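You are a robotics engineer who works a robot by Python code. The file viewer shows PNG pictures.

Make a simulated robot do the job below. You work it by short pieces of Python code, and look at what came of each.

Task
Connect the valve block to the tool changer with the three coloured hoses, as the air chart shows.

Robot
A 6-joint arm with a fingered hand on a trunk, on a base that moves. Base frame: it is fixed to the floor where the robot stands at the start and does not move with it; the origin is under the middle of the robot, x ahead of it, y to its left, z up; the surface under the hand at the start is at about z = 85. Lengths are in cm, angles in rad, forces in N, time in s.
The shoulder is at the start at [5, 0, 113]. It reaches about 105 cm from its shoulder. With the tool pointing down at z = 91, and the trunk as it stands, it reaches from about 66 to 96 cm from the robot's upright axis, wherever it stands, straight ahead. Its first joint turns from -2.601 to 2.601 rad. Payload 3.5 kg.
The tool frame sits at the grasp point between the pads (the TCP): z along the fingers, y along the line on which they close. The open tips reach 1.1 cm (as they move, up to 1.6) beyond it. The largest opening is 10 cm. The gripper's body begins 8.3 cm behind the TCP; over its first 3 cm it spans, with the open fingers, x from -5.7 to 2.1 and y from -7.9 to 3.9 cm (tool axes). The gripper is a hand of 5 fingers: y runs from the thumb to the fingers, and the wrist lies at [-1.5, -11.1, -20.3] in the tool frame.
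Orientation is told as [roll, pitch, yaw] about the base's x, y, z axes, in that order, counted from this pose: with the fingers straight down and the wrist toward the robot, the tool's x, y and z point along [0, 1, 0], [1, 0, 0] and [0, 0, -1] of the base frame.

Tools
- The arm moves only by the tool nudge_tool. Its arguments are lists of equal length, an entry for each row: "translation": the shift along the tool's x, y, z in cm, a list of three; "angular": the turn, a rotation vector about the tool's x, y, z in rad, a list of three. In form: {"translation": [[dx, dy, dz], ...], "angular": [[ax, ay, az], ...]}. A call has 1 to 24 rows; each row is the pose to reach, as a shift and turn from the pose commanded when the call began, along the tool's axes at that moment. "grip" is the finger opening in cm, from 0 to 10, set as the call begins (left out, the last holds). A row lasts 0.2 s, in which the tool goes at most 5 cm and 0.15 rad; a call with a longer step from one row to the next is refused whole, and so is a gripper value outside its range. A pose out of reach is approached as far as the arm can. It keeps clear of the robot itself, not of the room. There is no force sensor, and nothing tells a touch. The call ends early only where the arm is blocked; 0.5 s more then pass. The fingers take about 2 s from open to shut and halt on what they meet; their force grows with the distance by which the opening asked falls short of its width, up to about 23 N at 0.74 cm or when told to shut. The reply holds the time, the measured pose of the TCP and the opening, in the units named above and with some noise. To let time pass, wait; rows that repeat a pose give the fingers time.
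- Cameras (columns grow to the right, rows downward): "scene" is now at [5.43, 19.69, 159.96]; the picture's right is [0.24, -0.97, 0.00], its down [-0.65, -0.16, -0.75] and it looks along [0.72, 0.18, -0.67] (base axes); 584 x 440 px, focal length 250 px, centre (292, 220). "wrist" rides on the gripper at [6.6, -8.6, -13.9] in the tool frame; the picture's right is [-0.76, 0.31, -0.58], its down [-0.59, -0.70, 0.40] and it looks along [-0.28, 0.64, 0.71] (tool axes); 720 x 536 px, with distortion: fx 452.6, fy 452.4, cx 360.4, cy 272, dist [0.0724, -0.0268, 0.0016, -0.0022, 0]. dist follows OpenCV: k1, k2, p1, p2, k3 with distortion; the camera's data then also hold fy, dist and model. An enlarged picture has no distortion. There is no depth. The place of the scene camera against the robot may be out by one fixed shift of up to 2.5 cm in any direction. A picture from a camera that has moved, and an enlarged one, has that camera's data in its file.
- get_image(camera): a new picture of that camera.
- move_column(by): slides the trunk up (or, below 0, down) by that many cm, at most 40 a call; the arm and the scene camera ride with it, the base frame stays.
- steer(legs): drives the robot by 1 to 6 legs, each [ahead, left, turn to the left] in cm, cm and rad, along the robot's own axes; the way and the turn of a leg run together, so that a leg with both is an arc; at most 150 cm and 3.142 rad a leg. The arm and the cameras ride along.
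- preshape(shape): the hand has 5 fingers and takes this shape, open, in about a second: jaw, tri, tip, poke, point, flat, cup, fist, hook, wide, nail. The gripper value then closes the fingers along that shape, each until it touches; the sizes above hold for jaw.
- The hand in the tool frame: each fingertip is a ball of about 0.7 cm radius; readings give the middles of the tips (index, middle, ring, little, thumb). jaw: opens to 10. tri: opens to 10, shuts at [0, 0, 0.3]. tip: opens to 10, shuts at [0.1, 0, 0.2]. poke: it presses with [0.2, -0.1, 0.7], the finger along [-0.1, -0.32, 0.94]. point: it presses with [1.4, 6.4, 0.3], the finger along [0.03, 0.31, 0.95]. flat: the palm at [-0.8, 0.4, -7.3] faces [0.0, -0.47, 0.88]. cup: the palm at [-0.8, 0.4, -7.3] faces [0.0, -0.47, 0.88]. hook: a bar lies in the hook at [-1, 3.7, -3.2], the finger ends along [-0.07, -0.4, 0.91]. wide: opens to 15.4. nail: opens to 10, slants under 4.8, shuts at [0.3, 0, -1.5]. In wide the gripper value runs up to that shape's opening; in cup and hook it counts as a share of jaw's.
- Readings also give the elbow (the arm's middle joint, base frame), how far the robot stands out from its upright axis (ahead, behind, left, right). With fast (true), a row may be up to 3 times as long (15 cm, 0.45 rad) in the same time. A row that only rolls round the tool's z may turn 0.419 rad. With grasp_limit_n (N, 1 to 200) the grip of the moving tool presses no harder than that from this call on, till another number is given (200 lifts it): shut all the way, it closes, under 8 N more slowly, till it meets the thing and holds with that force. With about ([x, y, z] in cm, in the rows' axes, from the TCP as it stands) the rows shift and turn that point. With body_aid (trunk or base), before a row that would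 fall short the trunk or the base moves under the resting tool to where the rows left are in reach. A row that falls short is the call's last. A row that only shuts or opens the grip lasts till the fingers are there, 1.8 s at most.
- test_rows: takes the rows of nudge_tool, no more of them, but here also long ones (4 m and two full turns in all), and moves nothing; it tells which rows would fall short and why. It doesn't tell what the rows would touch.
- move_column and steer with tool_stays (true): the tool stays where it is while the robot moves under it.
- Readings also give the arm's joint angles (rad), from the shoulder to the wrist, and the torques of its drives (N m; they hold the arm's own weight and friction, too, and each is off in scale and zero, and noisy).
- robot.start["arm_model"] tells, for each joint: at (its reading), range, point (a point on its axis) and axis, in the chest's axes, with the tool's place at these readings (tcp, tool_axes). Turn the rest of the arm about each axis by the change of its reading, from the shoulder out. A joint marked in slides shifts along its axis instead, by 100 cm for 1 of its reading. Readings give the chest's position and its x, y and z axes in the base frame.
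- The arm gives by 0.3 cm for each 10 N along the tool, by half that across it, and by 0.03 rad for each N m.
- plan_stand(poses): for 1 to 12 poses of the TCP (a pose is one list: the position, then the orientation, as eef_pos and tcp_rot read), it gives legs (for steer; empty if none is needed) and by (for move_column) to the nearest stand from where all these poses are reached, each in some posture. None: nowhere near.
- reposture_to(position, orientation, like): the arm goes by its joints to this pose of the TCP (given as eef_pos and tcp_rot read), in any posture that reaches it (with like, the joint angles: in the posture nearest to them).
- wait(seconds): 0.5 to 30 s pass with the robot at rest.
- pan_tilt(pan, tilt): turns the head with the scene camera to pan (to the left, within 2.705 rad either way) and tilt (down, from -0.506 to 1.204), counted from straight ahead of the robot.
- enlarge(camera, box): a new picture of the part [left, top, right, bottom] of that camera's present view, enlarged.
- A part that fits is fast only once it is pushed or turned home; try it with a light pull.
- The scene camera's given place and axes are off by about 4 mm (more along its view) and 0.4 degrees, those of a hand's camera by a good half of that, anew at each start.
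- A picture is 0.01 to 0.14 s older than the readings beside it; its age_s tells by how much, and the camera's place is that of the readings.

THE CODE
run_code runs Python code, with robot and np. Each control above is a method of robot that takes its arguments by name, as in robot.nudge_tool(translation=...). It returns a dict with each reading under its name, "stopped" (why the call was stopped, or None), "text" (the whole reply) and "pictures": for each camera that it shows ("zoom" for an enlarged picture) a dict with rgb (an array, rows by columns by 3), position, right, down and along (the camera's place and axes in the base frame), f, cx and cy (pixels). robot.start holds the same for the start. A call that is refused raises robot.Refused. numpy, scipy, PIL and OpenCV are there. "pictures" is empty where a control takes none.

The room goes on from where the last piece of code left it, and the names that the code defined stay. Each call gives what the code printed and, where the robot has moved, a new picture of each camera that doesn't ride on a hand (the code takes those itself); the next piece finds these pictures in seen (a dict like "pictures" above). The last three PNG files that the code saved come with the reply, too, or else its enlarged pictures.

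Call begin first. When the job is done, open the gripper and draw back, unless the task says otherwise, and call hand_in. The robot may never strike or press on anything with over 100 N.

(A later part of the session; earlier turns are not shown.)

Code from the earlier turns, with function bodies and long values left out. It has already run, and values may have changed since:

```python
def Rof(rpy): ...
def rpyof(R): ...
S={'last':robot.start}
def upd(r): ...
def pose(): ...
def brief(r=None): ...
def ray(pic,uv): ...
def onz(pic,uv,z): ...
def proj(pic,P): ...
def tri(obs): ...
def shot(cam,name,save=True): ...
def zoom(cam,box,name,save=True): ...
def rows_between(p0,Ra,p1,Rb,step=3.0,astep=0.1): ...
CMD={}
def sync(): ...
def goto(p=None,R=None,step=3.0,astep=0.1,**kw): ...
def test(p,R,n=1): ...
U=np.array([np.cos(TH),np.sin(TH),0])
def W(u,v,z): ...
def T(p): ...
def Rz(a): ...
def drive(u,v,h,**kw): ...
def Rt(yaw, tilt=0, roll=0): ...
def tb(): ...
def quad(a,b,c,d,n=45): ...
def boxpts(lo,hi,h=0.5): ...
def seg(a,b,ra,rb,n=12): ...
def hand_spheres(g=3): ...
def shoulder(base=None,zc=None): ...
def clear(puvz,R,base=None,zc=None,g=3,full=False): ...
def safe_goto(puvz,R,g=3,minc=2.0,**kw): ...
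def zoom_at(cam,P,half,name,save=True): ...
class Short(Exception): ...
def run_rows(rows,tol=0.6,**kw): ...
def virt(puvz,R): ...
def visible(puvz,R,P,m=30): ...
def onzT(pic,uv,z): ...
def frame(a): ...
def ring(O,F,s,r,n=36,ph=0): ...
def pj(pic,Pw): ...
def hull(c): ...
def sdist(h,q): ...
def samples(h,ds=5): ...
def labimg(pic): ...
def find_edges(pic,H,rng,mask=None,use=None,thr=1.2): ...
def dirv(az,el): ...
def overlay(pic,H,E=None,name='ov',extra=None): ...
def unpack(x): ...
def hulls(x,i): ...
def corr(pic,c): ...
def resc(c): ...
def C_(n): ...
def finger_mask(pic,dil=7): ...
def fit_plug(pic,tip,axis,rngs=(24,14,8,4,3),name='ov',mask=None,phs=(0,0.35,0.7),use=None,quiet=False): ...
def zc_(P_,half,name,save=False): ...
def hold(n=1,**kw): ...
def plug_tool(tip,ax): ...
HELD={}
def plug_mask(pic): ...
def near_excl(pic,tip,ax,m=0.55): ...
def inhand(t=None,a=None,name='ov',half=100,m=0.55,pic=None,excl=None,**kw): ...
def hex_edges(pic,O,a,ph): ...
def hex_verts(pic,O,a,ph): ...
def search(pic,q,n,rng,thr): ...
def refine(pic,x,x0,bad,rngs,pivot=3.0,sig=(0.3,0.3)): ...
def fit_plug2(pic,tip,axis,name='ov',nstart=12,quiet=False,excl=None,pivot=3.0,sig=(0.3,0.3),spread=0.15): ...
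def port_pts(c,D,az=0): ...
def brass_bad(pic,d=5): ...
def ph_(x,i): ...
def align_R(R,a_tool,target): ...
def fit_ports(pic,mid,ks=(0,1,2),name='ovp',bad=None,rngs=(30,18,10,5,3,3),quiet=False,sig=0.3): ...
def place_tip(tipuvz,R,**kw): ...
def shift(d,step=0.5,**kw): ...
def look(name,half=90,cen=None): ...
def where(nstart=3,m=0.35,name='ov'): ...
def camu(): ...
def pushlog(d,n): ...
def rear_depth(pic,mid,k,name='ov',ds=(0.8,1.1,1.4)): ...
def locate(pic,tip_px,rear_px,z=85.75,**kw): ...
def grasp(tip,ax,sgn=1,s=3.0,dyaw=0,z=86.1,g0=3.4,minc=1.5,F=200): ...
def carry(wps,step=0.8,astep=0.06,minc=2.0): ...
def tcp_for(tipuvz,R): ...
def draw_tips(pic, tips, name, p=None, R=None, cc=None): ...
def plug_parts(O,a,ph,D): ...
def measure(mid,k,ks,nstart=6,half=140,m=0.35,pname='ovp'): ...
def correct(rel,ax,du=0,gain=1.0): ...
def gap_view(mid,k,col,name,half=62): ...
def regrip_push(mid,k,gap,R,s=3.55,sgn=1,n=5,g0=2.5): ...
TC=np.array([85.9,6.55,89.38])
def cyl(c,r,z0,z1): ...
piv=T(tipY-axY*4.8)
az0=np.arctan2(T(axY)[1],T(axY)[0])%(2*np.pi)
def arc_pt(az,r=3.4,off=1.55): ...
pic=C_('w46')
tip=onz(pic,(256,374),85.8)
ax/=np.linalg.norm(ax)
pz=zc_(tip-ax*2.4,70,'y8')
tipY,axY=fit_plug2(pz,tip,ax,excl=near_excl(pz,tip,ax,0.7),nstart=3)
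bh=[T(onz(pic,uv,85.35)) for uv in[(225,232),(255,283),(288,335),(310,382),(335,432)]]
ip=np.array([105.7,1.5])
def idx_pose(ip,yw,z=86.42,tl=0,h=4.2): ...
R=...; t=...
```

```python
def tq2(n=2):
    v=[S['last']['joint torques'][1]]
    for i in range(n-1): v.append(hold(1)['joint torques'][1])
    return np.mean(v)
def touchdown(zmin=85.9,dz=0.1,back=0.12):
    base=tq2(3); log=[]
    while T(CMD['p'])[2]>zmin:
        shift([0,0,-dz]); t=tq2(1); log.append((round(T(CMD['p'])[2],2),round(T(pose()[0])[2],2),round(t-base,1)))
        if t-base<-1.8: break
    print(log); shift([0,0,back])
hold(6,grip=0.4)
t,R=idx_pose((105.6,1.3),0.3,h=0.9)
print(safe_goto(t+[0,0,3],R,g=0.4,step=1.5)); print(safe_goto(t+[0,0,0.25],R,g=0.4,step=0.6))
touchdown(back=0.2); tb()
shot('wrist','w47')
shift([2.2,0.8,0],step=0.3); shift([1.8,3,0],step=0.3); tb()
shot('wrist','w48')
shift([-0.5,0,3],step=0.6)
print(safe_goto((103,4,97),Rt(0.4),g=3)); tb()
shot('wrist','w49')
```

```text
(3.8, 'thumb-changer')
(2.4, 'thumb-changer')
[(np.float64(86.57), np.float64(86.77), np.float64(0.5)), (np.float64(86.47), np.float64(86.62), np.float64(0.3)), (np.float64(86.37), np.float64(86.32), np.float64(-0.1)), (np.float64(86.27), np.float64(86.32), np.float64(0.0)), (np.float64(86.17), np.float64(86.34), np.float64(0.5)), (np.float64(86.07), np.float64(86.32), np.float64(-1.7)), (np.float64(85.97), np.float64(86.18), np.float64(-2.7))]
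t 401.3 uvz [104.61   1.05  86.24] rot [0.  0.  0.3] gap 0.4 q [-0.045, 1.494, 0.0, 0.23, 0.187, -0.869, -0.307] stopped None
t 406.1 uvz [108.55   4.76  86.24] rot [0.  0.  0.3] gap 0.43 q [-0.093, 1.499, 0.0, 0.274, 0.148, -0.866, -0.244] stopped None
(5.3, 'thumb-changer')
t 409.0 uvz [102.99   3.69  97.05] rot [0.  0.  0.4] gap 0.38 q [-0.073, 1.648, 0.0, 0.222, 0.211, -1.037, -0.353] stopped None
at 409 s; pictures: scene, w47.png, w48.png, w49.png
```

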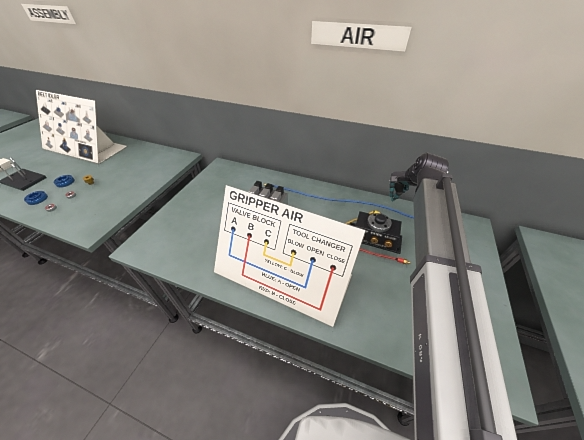

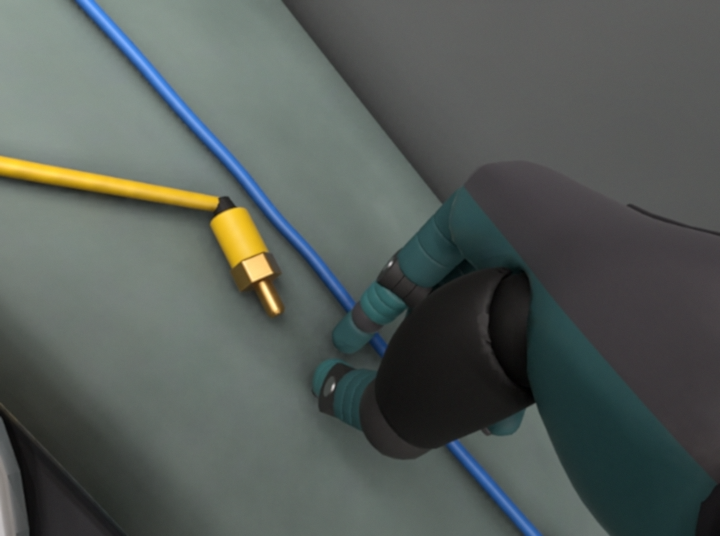

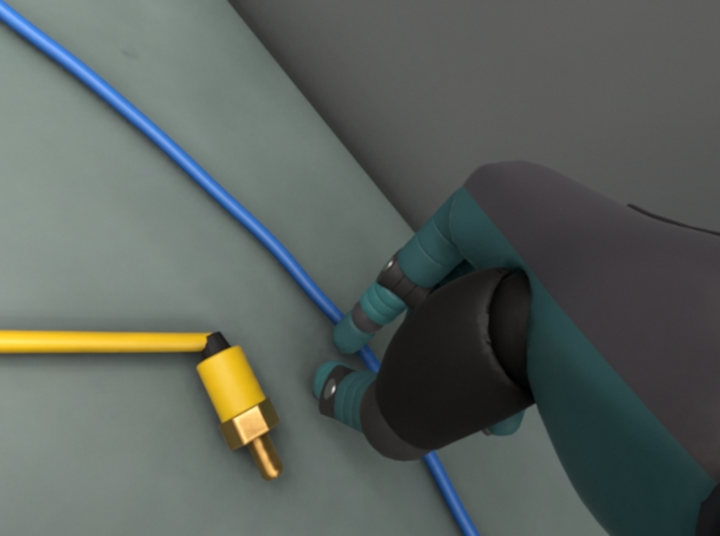

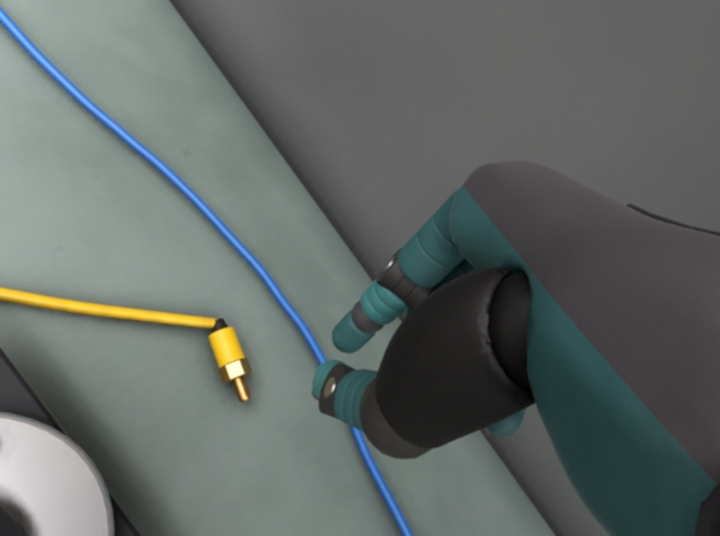

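```python
pz=zc_(tipY-axY*2.4,70,'y8'); tipY,axY=fit_plug2(pz,tipY,axY,excl=near_excl(pz,tipY,axY,0.7),nstart=3,name='ov0')
upd(robot.preshape(shape='tri')); hold(4,grip=3.0)
g=T(tipY-axY*2.85)
for yw in(-0.28,-0.15,0): print(yw,clear((g[0],g[1],86.2),Rt(yw),g=3))
def grasp(tip,ax,sgn=1,s=3.0,dyaw=0,g0=3.2,minc=1.5,F=10):
    g=T(tip-ax*s); a=T(ax)*sgn; yaw=np.arctan2(a[1],a[0])-np.pi/2+dyaw
    yaw=(yaw+np.pi)%(2*np.pi)-np.pi; R=Rt(yaw)
    print(safe_goto((g[0],g[1],90),R,g=g0,step=1.5,grip=g0,minc=minc,grasp_limit_n=200))
    print(safe_goto((g[0],g[1],86.65),R,g=g0,step=0.6,minc=minc))
    hold(3,grip=1.9); touchdown(back=0.13); tb()
    hold(grip=0,grasp_limit_n=F); r=hold(4); tb(); print(r['fingertips'])
    HELD['t']=np.array([sgn*s,0,0.45]); HELD['a']=np.array([sgn*1.,0,0])
grasp(tipY,axY,sgn=-1,s=2.85,dyaw=0.12,g0=3.0,minc=1.2)
look('i1',100,W(*g))
shift([0,0,1.2],step=0.3); shift([0,0,2],step=0.5); tb(); print(S['last']['fingertips'])
shot('wrist','w50')
```

```text
plug tip [103.87   4.08  85.75] az -1.855 el -0.004 ph 0.32 score 252/263 alts [(250, np.float64(-1.86), np.float64(-0.0)), (235, np.float64(-1.86), np.float64(-0.0)), (233, np.float64(-1.86), np.float64(-0.0))]
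-0.28 L=72.2 thumb-changer 2.1 boom-chart 2.7 palm-changer 2.8 wrist-changer 3.3
-0.15 L=71.8 thumb-changer 2.0 palm-changer 2.8 wrist-changer 3.3 boom-chart 3.6
0 L=71.5 thumb-changer 1.9 palm-changer 3.0 wrist-changer 3.4 boom-chart 4.7
(3.2, 'boom-chart')
(2.2, 'thumb-changer')
[(np.float64(86.55), np.float64(86.7), np.float64(-0.8)), (np.float64(86.45), np.float64(86.56), np.float64(-0.4)), (np.float64(86.35), np.float64(86.29), np.float64(-0.3)), (np.float64(86.25), np.float64(86.19), np.float64(0.1)), (np.float64(86.15), np.float64(86.15), np.float64(-1.8))]
t 420.3 uvz [104.54   6.76  86.27] rot [-0.    0.   -0.17] gap 2.0 q [-0.201, 1.496, 0.0, 0.237, -0.293, -0.911, 0.494] stopped None
t 422.4 uvz [104.54   6.77  86.27] rot [-0.    0.   -0.17] gap 1.17 q [-0.201, 1.496, 0.0, 0.237, -0.295, -0.909, 0.496] stopped None
[[0.83, 1.33, 0.38], [-0.83, 1.26, 0.48], [-2.3, -1.88, -5.31], [-3.27, -1.67, -6.21], [-0.04, -1.25, 0.29]]
[[0.83, 1.33, 0.38], [-0.83, 1.26, 0.48], [-2.3, -1.88, -5.31], [-3.27, -1.67, -6.21], [-0.04, -1.25, 0.29]] [-0.12, 20.66, -0.59, -3.07, -0.26, 0.66, -0.05]
t 424.8 uvz [104.64   6.8   89.63] rot [-0.    0.   -0.17] gap 1.17 q [-0.199, 1.541, 0.0, 0.234, -0.284, -0.953, 0.478] stopped None
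[[0.83, 1.33, 0.38], [-0.83, 1.26, 0.48], [-2.31, -1.99, -5.29], [-3.27, -1.67, -6.21], [-0.04, -1.25, 0.29]]
at 425 s; pictures: scene, ov0.png, i1.png, w50.png
```

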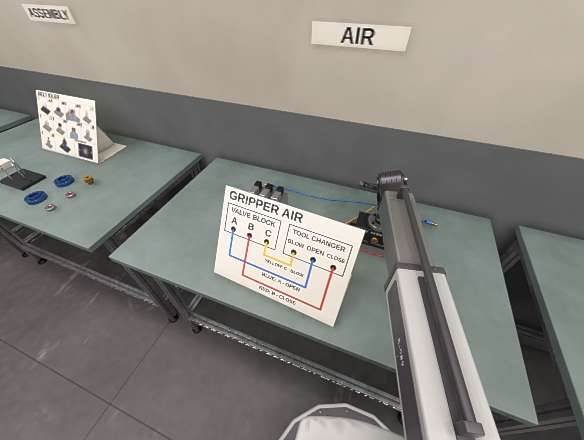

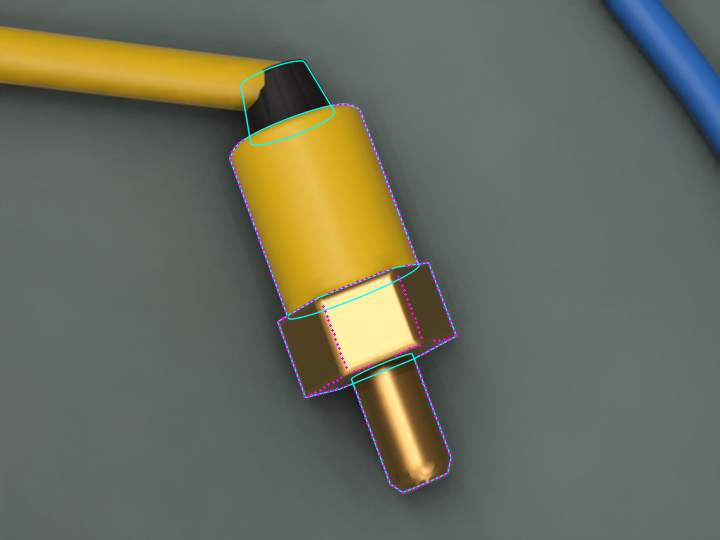

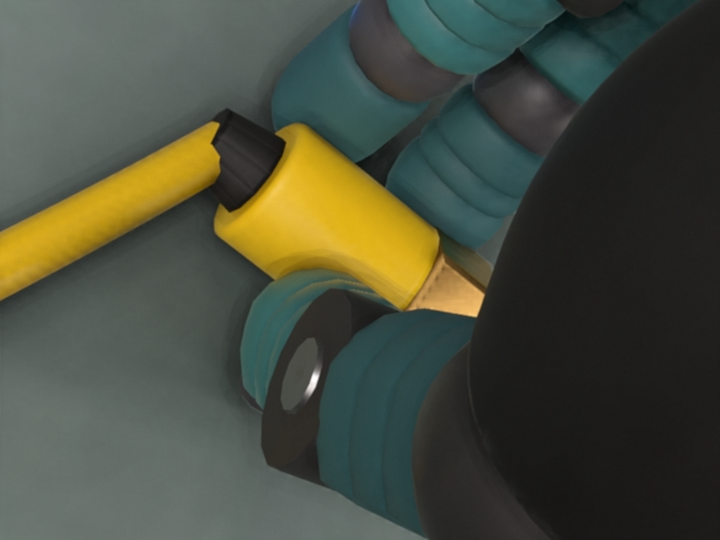

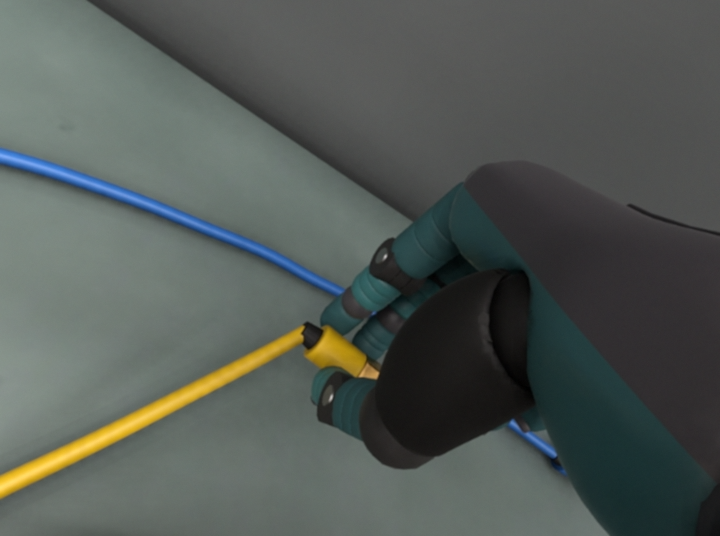

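```python
carry([((103,8,97),Rt(0.1)),((96,11,102),Rt(0.5))],step=1.0)
shot('wrist','w51')
carry([((87,10,102),Rt(0.9))],step=1.0)
shot('wrist','w52')
print(test(W(78.5,-4,86.3),Rt(1.27)).split('\n')[0], clear((78.5,-4,86.3),Rt(1.27)))
```

```text
(3.3, 'boom-chart') [102.85   7.9   97.11] gap 1.21 tipdist 2.45 [[0.91, 1.24, 0.28], [-0.87, 1.16, 0.34], [-0.04, -1.25, 0.29]]
(5.1, 'thumb-changer') [ 96.06  10.96 102.1 ] gap 1.22 tipdist 2.48 [[0.91, 1.24, 0.28], [-0.87, 1.16, 0.34], [-0.09, -1.28, 0.24]]
(5.0, 'thumb-changer') [ 86.89   9.99 102.08] gap 1.22 tipdist 2.50 [[0.85, 1.27, 0.34], [-0.87, 1.16, 0.34], [-0.09, -1.28, 0.24]]
every row is in reach L=53.7 palm-changer 3.6 fing-changer 4.5 palm-table 4.8 thumb-changer 9.0
at 432 s; pictures: scene, w51.png, w52.png
```

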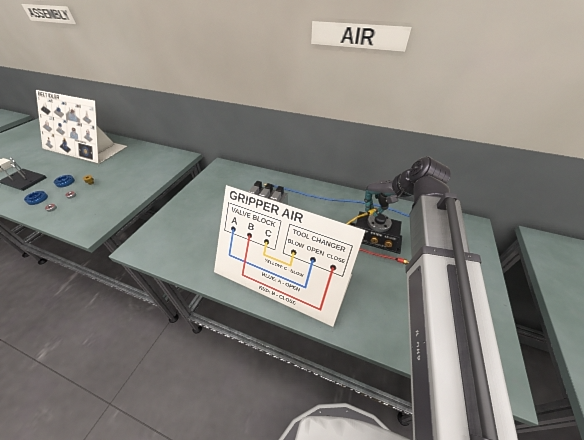

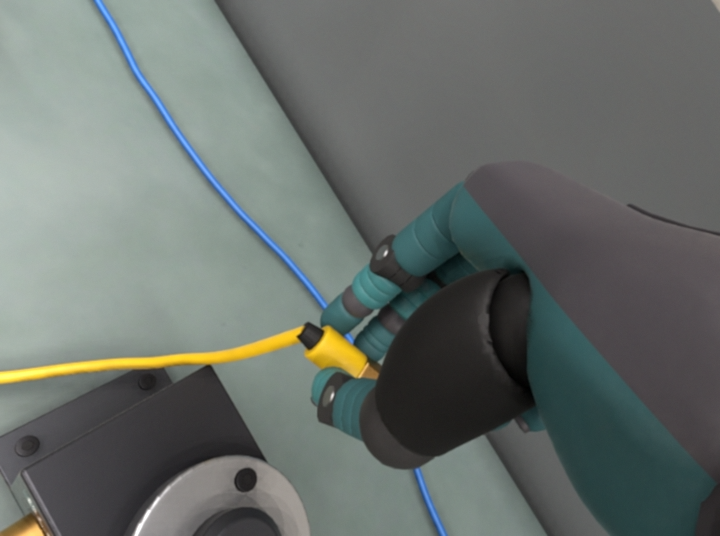

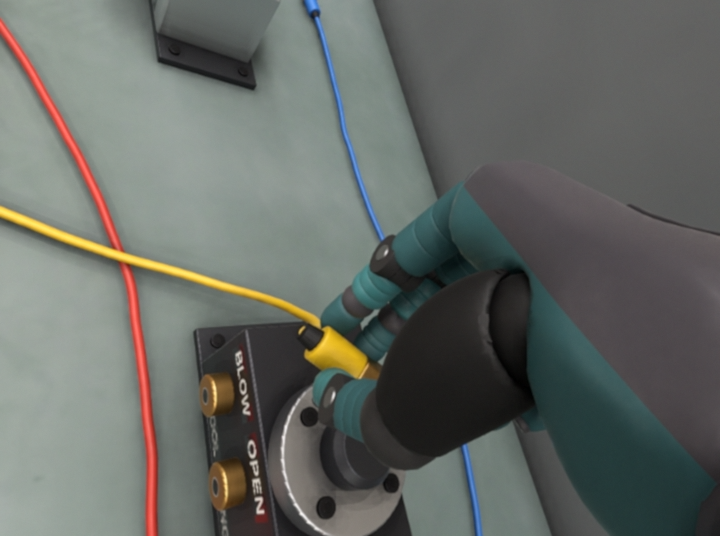

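```python
carry([((80,6,100),Rt(1.15)),((78.5,0,93),Rt(1.27))],step=1.0)
shot('wrist','w53')
carry([((78.3,-3.5,88),Rt(1.27))],step=0.8)
shot('wrist','w54')
```

```text
(5.5, 'fing-changer') [ 79.92   5.97 100.31] gap 1.22 tipdist 2.55 [[0.89, 1.38, 0.27], [-0.87, 1.16, 0.34], [-0.09, -1.28, 0.24]]
(5.0, 'palm-changer') [78.39 -0.14 93.24] gap 1.22 tipdist 2.55 [[0.89, 1.38, 0.27], [-0.87, 1.16, 0.34], [-0.09, -1.28, 0.24]]
(3.3, 'palm-changer') [78.16 -3.55 88.19] gap 1.22 tipdist 2.55 [[0.89, 1.38, 0.27], [-0.87, 1.16, 0.34], [-0.09, -1.28, 0.24]]
at 439 s; pictures: scene, w53.png, w54.png
```

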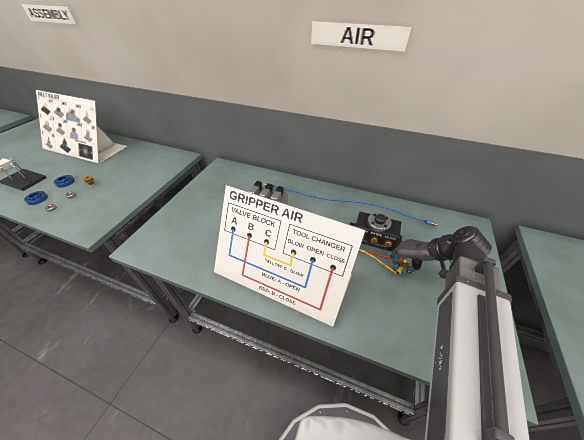

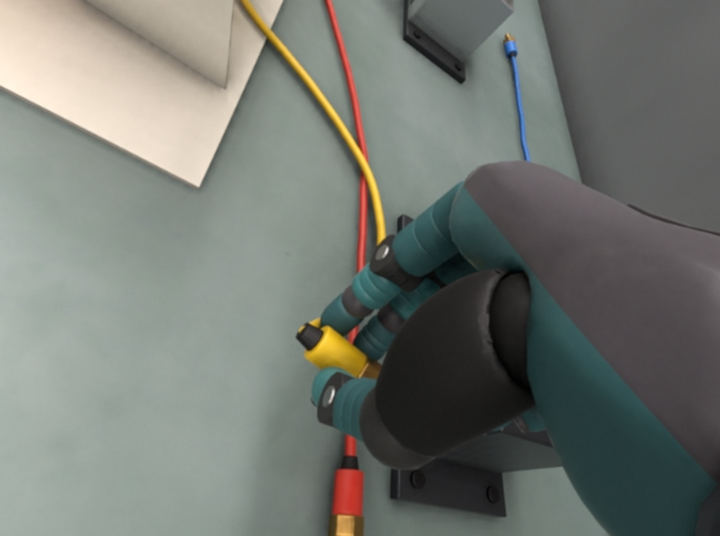

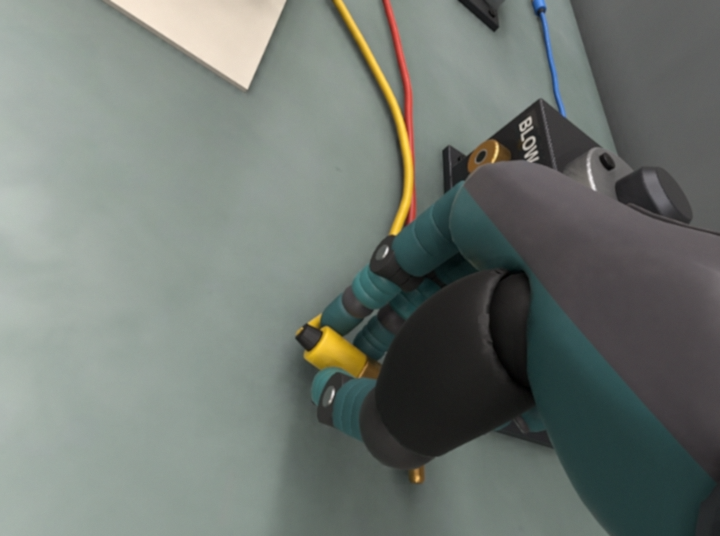

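```python
carry([((77.3,-8,87.8),Rt(1.1))],step=0.6)
shot('wrist','w55')
safe_goto((77.3,-7.5,86.6),Rt(1.1),g=1.5,step=0.4); touchdown(zmin=86.05,back=0.1)
hold(4,grip=3.0,grasp_limit_n=200)
shift([0,0,4],step=0.7)
print(safe_goto((79,-9,98),Rt(0.6),g=3)); tb()
shot('wrist','w56')
```

```text
(4.1, 'palm-changer') [77.13 -7.99 87.95] gap 1.22 tipdist 2.60 [[0.89, 1.38, 0.27], [-0.87, 1.16, 0.34], [-0.05, -1.33, 0.3]]
[(np.float64(86.5), np.float64(86.67), np.float64(-0.2)), (np.float64(86.4), np.float64(86.49), np.float64(-0.5)), (np.float64(86.3), np.float64(86.41), np.float64(-0.4)), (np.float64(86.2), np.float64(86.35), np.float64(-0.0)), (np.float64(86.1), np.float64(86.23), np.float64(-0.2)), (np.float64(86.0), np.float64(86.28), np.float64(-0.9))]
Traceback (most recent call last):
  File "code100", line 7, in <module>
    print(safe_goto((79,-9,98),Rt(0.6),g=3)); tb()
          ~~~~~~~~~^^^^^^^^^^^^^^^^^^^^^^^^
  File "code14", line 8, in safe_goto
    if L>80.8 or L<48.5: raise Exception('reach %.1f at %s'%(L,T(p)))
                         ^^^^^^^^^^^^^^^^^^^^^^^^^^^^^^^^^^^^^^^^^^^^
Exception: reach 48.5 at [78.72 -8.75 96.68]
at 450 s; pictures: scene, w55.png
```

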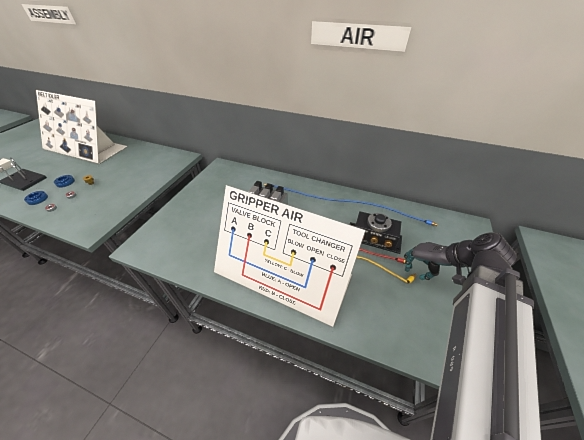

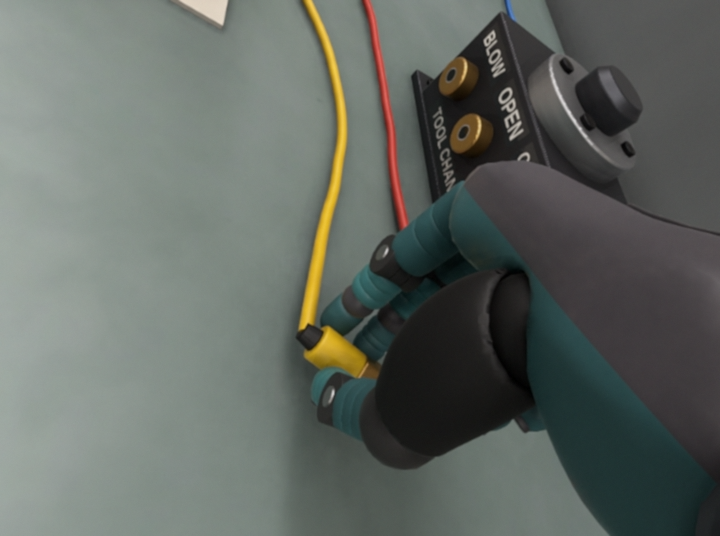

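```python
print(safe_goto((84,-6,102),Rt(0.7),g=3))
upd(robot.move_column(by=8.5,tool_stays=True)); sync()
drive(16.5,-27,0.0,tool_stays=True); tb(); print(S['last']['chest position'])
print(safe_goto((82,-10,102),Rt(-0.5),g=3)); tb()
shot('wrist','w56')
for yw in(-1.7,-1.85,-2.0,-2.1): print(yw,clear((77.3,-7.5,86.2),Rt(yw),g=3),test(W(77.3,-7.5,86.2),Rt(yw)).split('\n')[0][:200])
print(clear((81,11.3,89.7),Rt(-np.pi/2,0,0.75),g=1.5),test(W(81,11.3,89.7),Rt(-np.pi/2,0,0.75)).split('\n')[0])
```

```text
(6.2, 'fing-changer')
base uv [ 16.5  -26.63] h 0.004 stopped None
t 457.9 uvz [ 84.    -5.81 101.94] rot [0.  0.  0.7] gap 3.15 q [-0.225, 1.607, 0.0, 0.084, 0.323, -1.042, -0.552] stopped None
[20.39, -24.15, 120.21]
(8.5, 'fing-changer')
t 461.3 uvz [ 81.93 -10.08 102.11] rot [ 0.01  0.   -0.5 ] gap 3.15 q [-0.391, 1.611, 0.0, 0.059, -0.52, -1.218, 0.981] stopped None
-1.7 L=64.9 palm-table 4.7 boom-chart 5.4 cam-changer 5.7 thumb-changer 6.8 every row is in reach
-1.85 L=66.3 palm-table 4.7 cam-changer 5.9 boom-chart 6.1 thumb-changer 6.2 every row is in reach
-2.0 L=67.5 palm-table 4.7 thumb-changer 5.7 cam-changer 6.0 boom-chart 7.0 every row is in reach
-2.1 L=68.3 palm-table 4.7 thumb-changer 5.3 cam-changer 6.2 palm-changer 7.0 every row is in reach
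L=66.8 fing-changer 3.1 thumb-changer 4.0 palm-changer 4.1 boom-chart 4.3 every row is in reach
at 461 s; pictures: scene, w56.png
```

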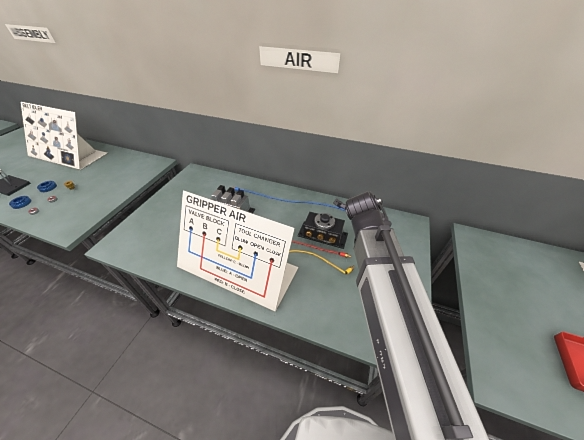

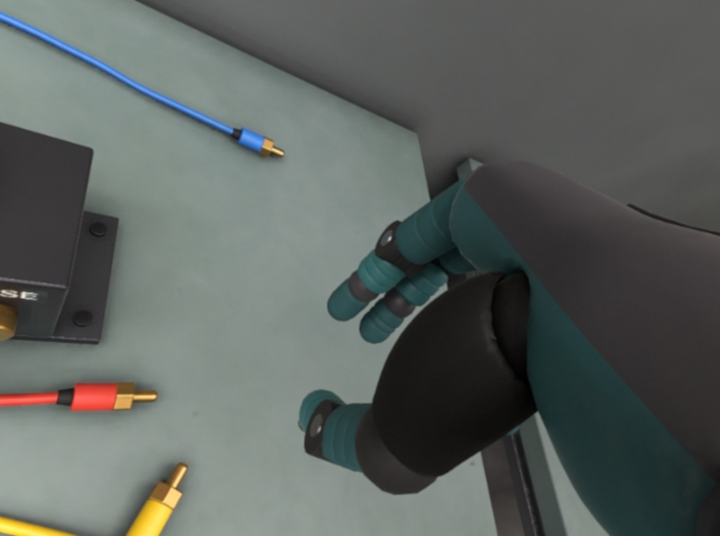

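```python
pic=C_('w56'); tip=onz(pic,(183,465),85.8); ax=tip-onz(pic,(142,532),85.8); ax/=np.linalg.norm(ax); print(T(tip),T(ax))
yw=np.arctan2(T(ax)[1],T(ax)[0])-np.pi/2; g=T(tip-ax*3)
print(safe_goto((80,-9,96),Rt(-1.5),g=3))
print(safe_goto((g[0],g[1],90.5),Rt(yw),g=3,step=1.5)); tb()
pz=zc_(tip-ax*2.3,85,'y8'); tipY,axY=fit_plug2(pz,tip,ax,excl=near_excl(pz,tip,ax,0.7),nstart=3)
shot('wrist','w57')
```

```text
[79.93 -8.87 85.8 ] [ 0.86 -0.5   0.  ]
(7.4, 'boom-chart')
(6.3, 'thumb-changer')
t 465.6 uvz [77.36 -7.38 90.57] rot [ 0.    0.   -2.09] gap 3.15 q [-0.459, 1.433, 0.0, 0.195, -0.367, -1.965, 2.506] stopped None
plug tip [79.75 -8.9  85.83] az -0.506 el 0.002 ph 0.38 score 251/265 alts [(247, np.float64(-0.51), np.float64(0.0)), (196, np.float64(-0.5), np.float64(0.01)), (196, np.float64(-0.5), np.float64(0.01))]
at 466 s; pictures: scene, ov.png, w57.png
```

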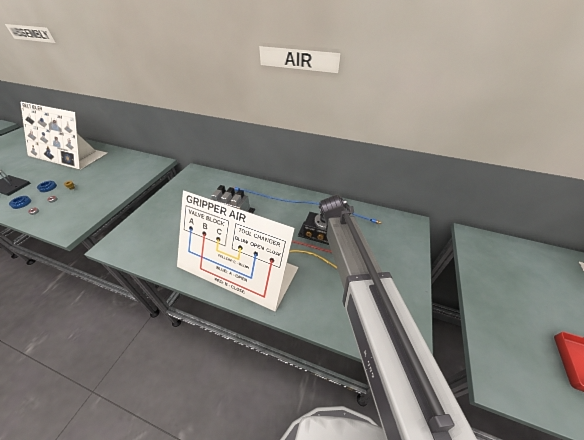

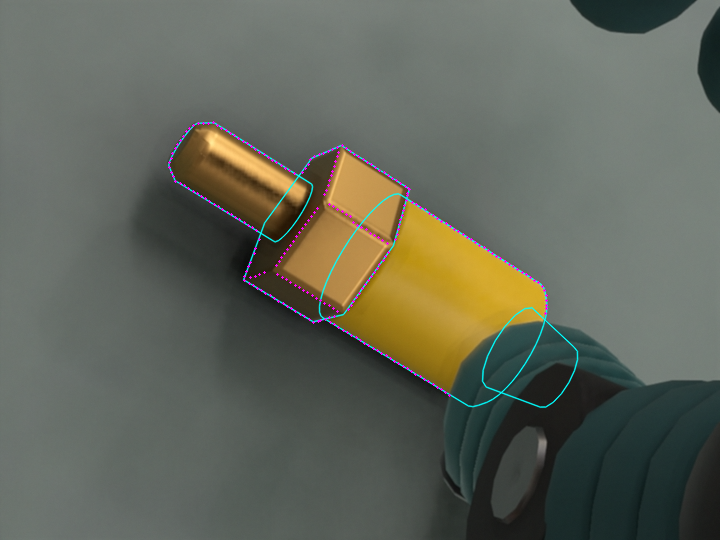

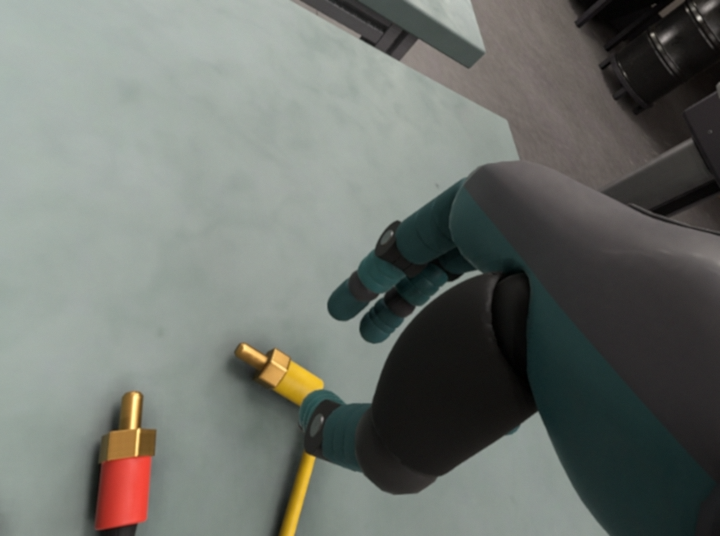

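```python
grasp(tipY,axY,sgn=1,s=3.05,g0=2.8,F=10)
shift([0,0,1.2],step=0.3); shift([0,0.3,2],step=0.5); tb(); print(S['last']['fingertips'])
inhand(nstart=3,name='ov0')
carry([((79,-4,91),Rt(-1.7,0,0.3)),((80,3,91),Rt(-np.pi/2,0,0.7))],step=0.8)
inhand(nstart=3,name='ov1'); shot('wrist','w58')
```

```text
(6.6, 'thumb-changer')
(5.2, 'palm-table')
[(np.float64(86.55), np.float64(86.62), np.float64(-0.5)), (np.float64(86.45), np.float64(86.56), np.float64(0.2)), (np.float64(86.35), np.float64(86.36), np.float64(-0.8)), (np.float64(86.25), np.float64(86.28), np.float64(-0.2)), (np.float64(86.15), np.float64(86.29), np.float64(0.2)), (np.float64(86.05), np.float64(86.23), np.float64(-3.2))]
t 473.6 uvz [77.02 -7.52 86.16] rot [-0.    0.   -2.08] gap 2.12 q [-0.461, 1.368, 0.0, 0.199, -0.367, -1.901, 2.515] stopped None
t 476.0 uvz [77.02 -7.52 86.16] rot [-0.    0.   -2.08] gap 1.23 q [-0.461, 1.368, 0.0, 0.199, -0.367, -1.901, 2.515] stopped None
[[0.78, 1.3, 0.25], [-0.93, 1.23, 0.42], [-2.3, -2.03, -5.51], [-3.13, -1.79, -6.28], [0.01, -1.33, 0.25]]
t 478.7 uvz [77.   -7.23 89.52] rot [-0.    0.   -2.08] gap 1.22 q [-0.464, 1.415, 0.0, 0.194, -0.372, -1.944, 2.501] stopped None
[[0.81, 1.28, 0.32], [-0.93, 1.23, 0.42], [-2.3, -2.03, -5.51], [-3.13, -1.79, -6.28], [0.01, -1.33, 0.25]]
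plug tip [80.01 -8.83 88.9 ] az -0.524 el 0.017 ph 0.41 score 219/238 alts [(211, np.float64(-0.52), np.float64(0.02)), (211, np.float64(-0.52), np.float64(0.02)), (211, np.float64(-0.52), np.float64(0.02))]
in tool: tip [ 3.41 -0.05  0.62] axis [1.0, 0.018, -0.018]
(6.4, 'thumb-changer') [78.99 -4.11 91.2 ] gap 1.22 tipdist 2.58 [[0.81, 1.28, 0.32], [-0.93, 1.23, 0.42], [0.01, -1.33, 0.25]]
(4.2, 'fing-changer') [79.97  2.86 90.98] gap 1.23 tipdist 2.58 [[0.81, 1.28, 0.32], [-0.93, 1.23, 0.42], [0.01, -1.33, 0.25]]
plug tip [83.32  3.24 90.68] az -0.011 el 0.007 ph 0.06 score 219/236 alts [(215, np.float64(-0.01), np.float64(0.01)), (215, np.float64(-0.01), np.float64(0.01)), (215, np.float64(-0.01), np.float64(0.01))]
in tool: tip [ 3.35 -0.11  0.46] axis [1.0, 0.002, -0.015]
at 483 s; pictures: scene, ov0.png, ov1.png, w58.png
```

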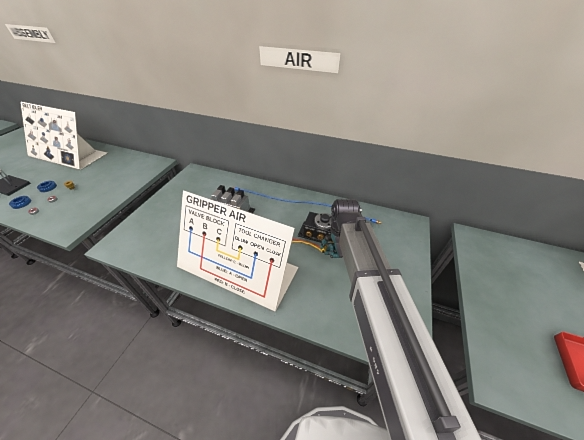

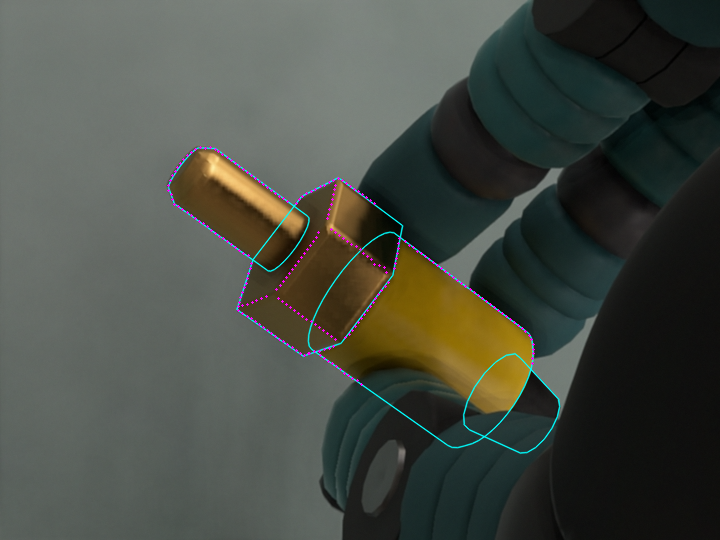

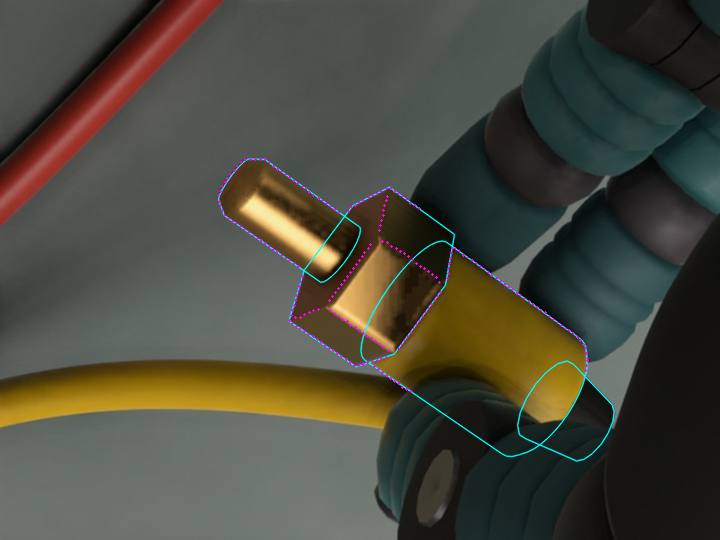

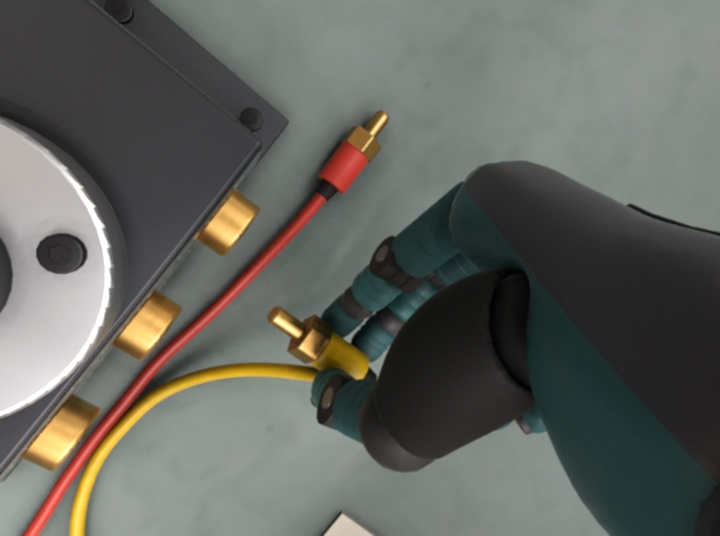

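```python
Rins=align_R(Rt(-np.pi/2,0,0.72),HELD['a'],U)
carry([(tcp_for((83.8,11.3,90.5),Rins),Rins),(tcp_for((84.4,11.3,89.4),Rins),Rins)],step=0.7)
shot('wrist','w59')
TCm,rel,ax=measure(TC,0,(0,1),half=170,nstart=3)
```

```text
(3.7, 'fing-changer') [80.37 10.86 90.86] gap 1.12 tipdist 2.59 [[0.82, 1.29, 0.33], [-0.93, 1.23, 0.42], [0.01, -1.33, 0.25]]
(2.9, 'fing-changer') [80.98 10.74 89.7 ] gap 1.13 tipdist 2.59 [[0.82, 1.29, 0.33], [-0.93, 1.23, 0.42], [0.01, -1.33, 0.25]]
plug tip [84.32 11.   89.14] az -0.031 el -0.049 ph 0.05 score 290/331 alts [(282, np.float64(-0.03), np.float64(-0.05)), (282, np.float64(-0.03), np.float64(-0.05)), (282, np.float64(-0.03), np.float64(-0.05))]
in tool: tip [3.35 0.17 0.54] axis [0.998, 0.056, 0.002]
mid port [85.79  6.45 89.43] score 90/104 sd [0.   0.   0.02]
REL tip-port [-1.47 -0.23 -0.29] axis [0.998, -0.031, -0.049]
at 487 s; pictures: scene, w59.png, ov.png, ovp.png
```

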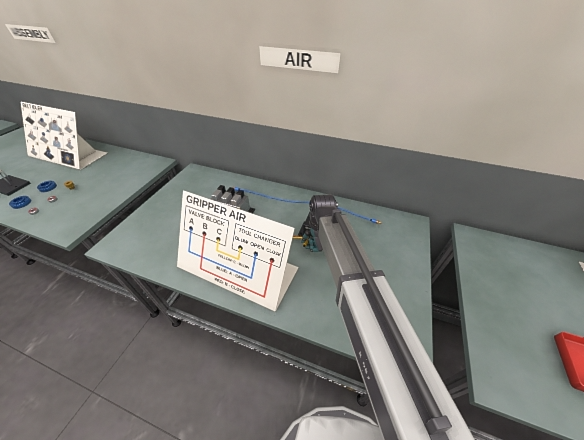

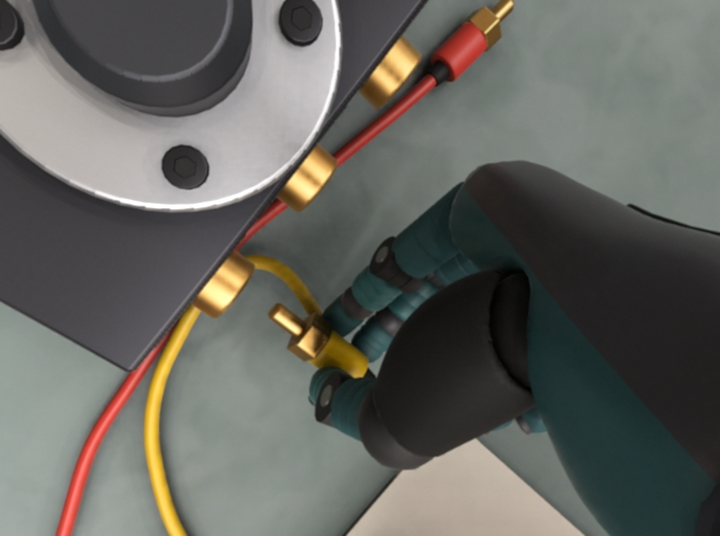

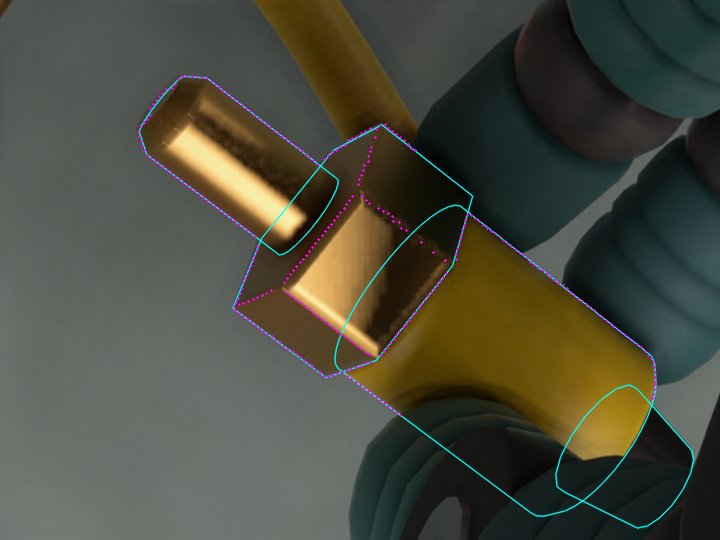

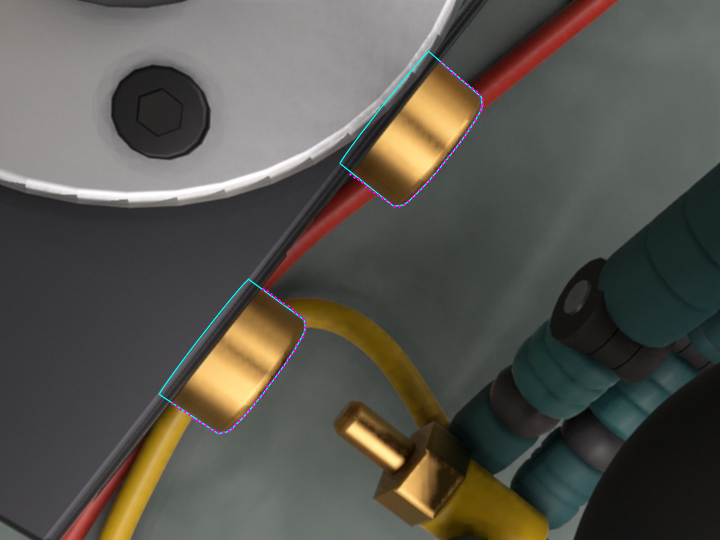

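```python
correct(rel,ax,0.95); tb()
TCm,rel,ax=measure(TCm,0,(0,1),half=170,nstart=3)
```

```text
t 488.2 uvz [81.84 10.8  89.9 ] rot [ 0.04  0.71 -1.5 ] gap 1.13 q [-0.508, 1.456, 0.0, 0.192, 0.051, -1.395, 2.033] stopped None
plug tip [85.31 11.16 89.43] az -0.006 el -0.003 ph 0.07 score 310/342 alts [(288, np.float64(-0.01), np.float64(-0.01)), (288, np.float64(-0.01), np.float64(-0.01)), (288, np.float64(-0.01), np.float64(-0.01))]
in tool: tip [3.46 0.21 0.58] axis [0.998, 0.058, -0.004]
mid port [85.86  6.44 89.37] score 82/97 sd [0.   0.   0.02]
REL tip-port [-0.55 -0.06  0.07] axis [1.0, -0.006, -0.003]
at 488 s; pictures: scene, ov.png, ovp.png
```

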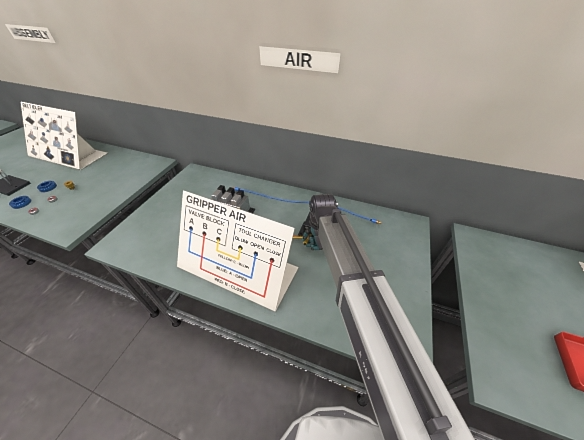

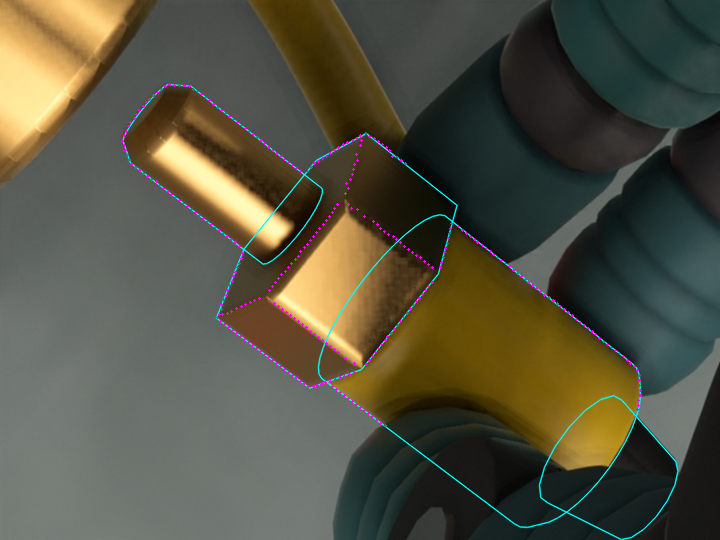

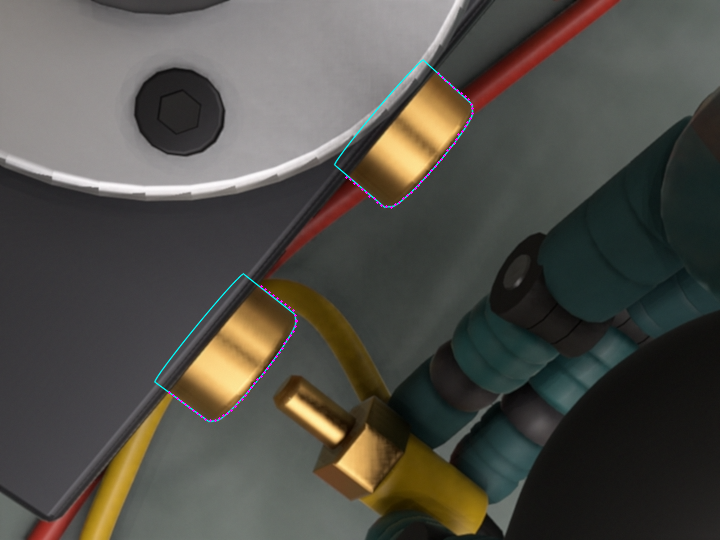

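```python
shift([0.2,0.05,-0.05]); print(camu(),S['last']['joint torques'])
pushlog([0.3,0,0],3)
look('i1',80)
hold(3,grip=0,grasp_limit_n=200)
pushlog([0.3,0,0],4)
look('i2',80,W(84.5,11.2,89.4))
```

```text
[82.23 10.93 90.02] [-0.48, 18.31, -0.7, -1.64, -0.09, 0.49, 0.08]
cmd [82.5  11.06 89.8 ] tcp(cam) [82.51 11.02 90.  ] lag [-0.01  0.04 -0.2 ] tq [0.12, 18.39, 0.03, -1.52, -0.18, 0.49, 0.08] gap 1.13
cmd [82.8  11.06 89.8 ] tcp(cam) [82.83 11.06 89.92] lag [-0.03 -0.   -0.12] tq [0.67, 19.13, 0.12, 0.24, -0.17, 0.84, 0.05] gap 1.13
cmd [83.1  11.06 89.8 ] tcp(cam) [82.97 10.95 89.89] lag [ 0.13  0.11 -0.09] tq [2.52, 19.73, -0.9, 3.64, -0.46, 1.61, 0.14] gap 1.16
[[0.82, 1.29, 0.33], [-0.94, 1.11, 0.39], [-2.3, -2.03, -5.51], [-3.13, -1.79, -6.28], [0.01, -1.33, 0.3]] [2.52, 19.73, -0.9, 3.64, -0.46, 1.61, 0.14]
cmd [83.4  11.06 89.8 ] tcp(cam) [83.23 10.93 90.  ] lag [ 0.16  0.13 -0.2 ] tq [2.02, 20.88, -0.35, 4.96, -0.55, 1.73, 0.13] gap 0.93
cmd [83.7  11.06 89.8 ] tcp(cam) [83.49 10.99 89.84] lag [ 0.21  0.07 -0.04] tq [1.08, 21.37, -0.68, 4.84, -0.5, 1.91, 0.27] gap 0.94
cmd [84.   11.06 89.8 ] tcp(cam) [83.62 10.85 90.04] lag [ 0.38  0.21 -0.24] tq [3.12, 22.94, -1.19, 9.76, -0.9, 2.94, 0.32] gap 0.94
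cmd [84.3  11.06 89.8 ] tcp(cam) [83.77 10.84 90.  ] lag [ 0.53  0.22 -0.2 ] tq [4.73, 23.35, -0.82, 12.58, -1.28, 3.79, 0.45] gap 0.9
[[0.91, 1.11, 0.25], [-1.25, 1.06, 0.46], [-2.28, -1.9, -5.51], [-3.25, -1.77, -6.22], [-0.3, -1.31, 0.33]] [4.73, 23.35, -0.82, 12.58, -1.28, 3.79, 0.45]
at 496 s; pictures: scene, i1.png, i2.png
```

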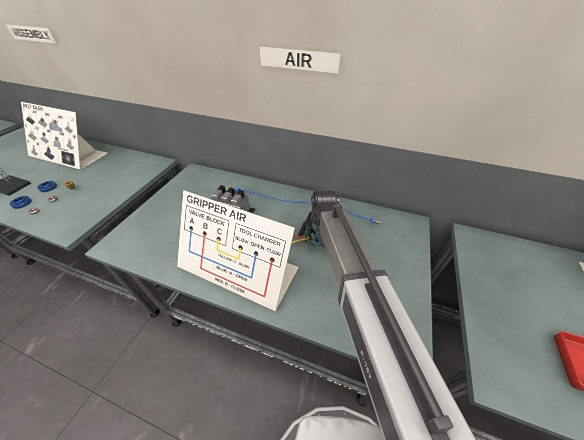

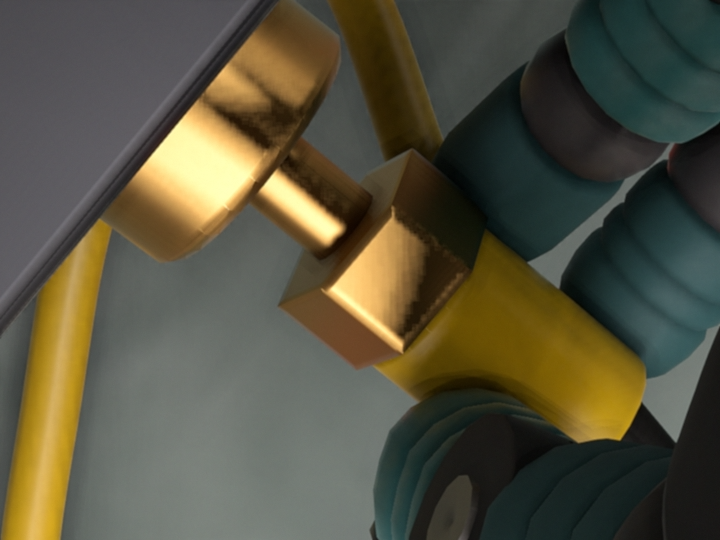

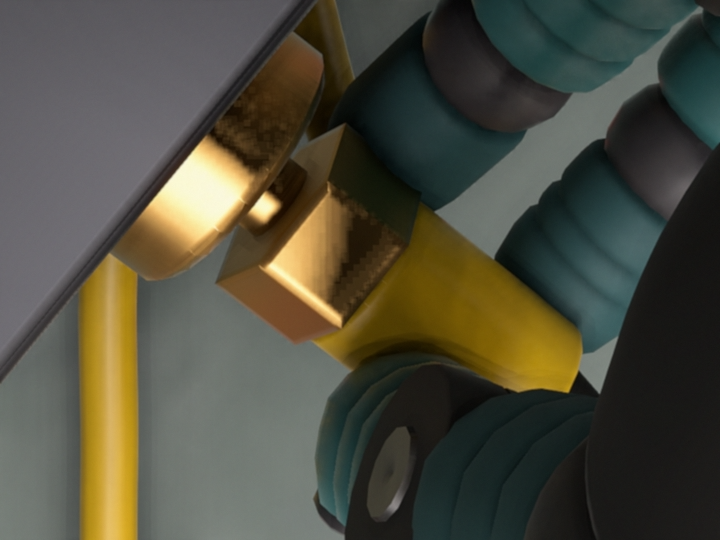

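```python
pushlog([0.2,0,0],2)
look('i1',80,W(84.5,11.2,89.4))
pushlog([0.2,0,0],2)
look('i2',80,W(84.5,11.2,89.4))
```

```text
cmd [84.5  11.06 89.8 ] tcp(cam) [83.84 11.02 89.9 ] lag [ 0.66  0.04 -0.11] tq [4.23, 22.93, -0.6, 13.47, -1.37, 3.94, 0.49] gap 0.89
cmd [84.7  11.06 89.8 ] tcp(cam) [83.99 10.99 90.08] lag [ 0.7   0.07 -0.28] tq [3.75, 23.58, -0.64, 14.07, -1.33, 3.98, 0.35] gap 0.91
[[0.91, 1.11, 0.25], [-1.25, 1.06, 0.46], [-2.28, -1.9, -5.51], [-3.25, -1.77, -6.22], [-0.44, -1.28, 0.27]] [3.75, 23.58, -0.64, 14.07, -1.33, 3.98, 0.35]
cmd [84.9  11.06 89.8 ] tcp(cam) [84.27 10.91 89.9 ] lag [ 0.63  0.15 -0.1 ] tq [6.52, 22.5, -0.99, 17.64, -1.91, 4.66, 0.39] gap 0.91
cmd [85.1  11.06 89.8 ] tcp(cam) [84.34 10.92 89.91] lag [ 0.76  0.14 -0.11] tq [7.25, 23.26, -0.59, 21.26, -2.25, 5.26, 0.42] gap 0.91
[[0.84, 1.25, 0.31], [-1.25, 1.06, 0.46], [-2.28, -1.9, -5.51], [-3.25, -1.77, -6.22], [-0.44, -1.28, 0.27]] [7.25, 23.26, -0.59, 21.26, -2.25, 5.26, 0.42]
at 499 s; pictures: scene, i1.png, i2.png
```

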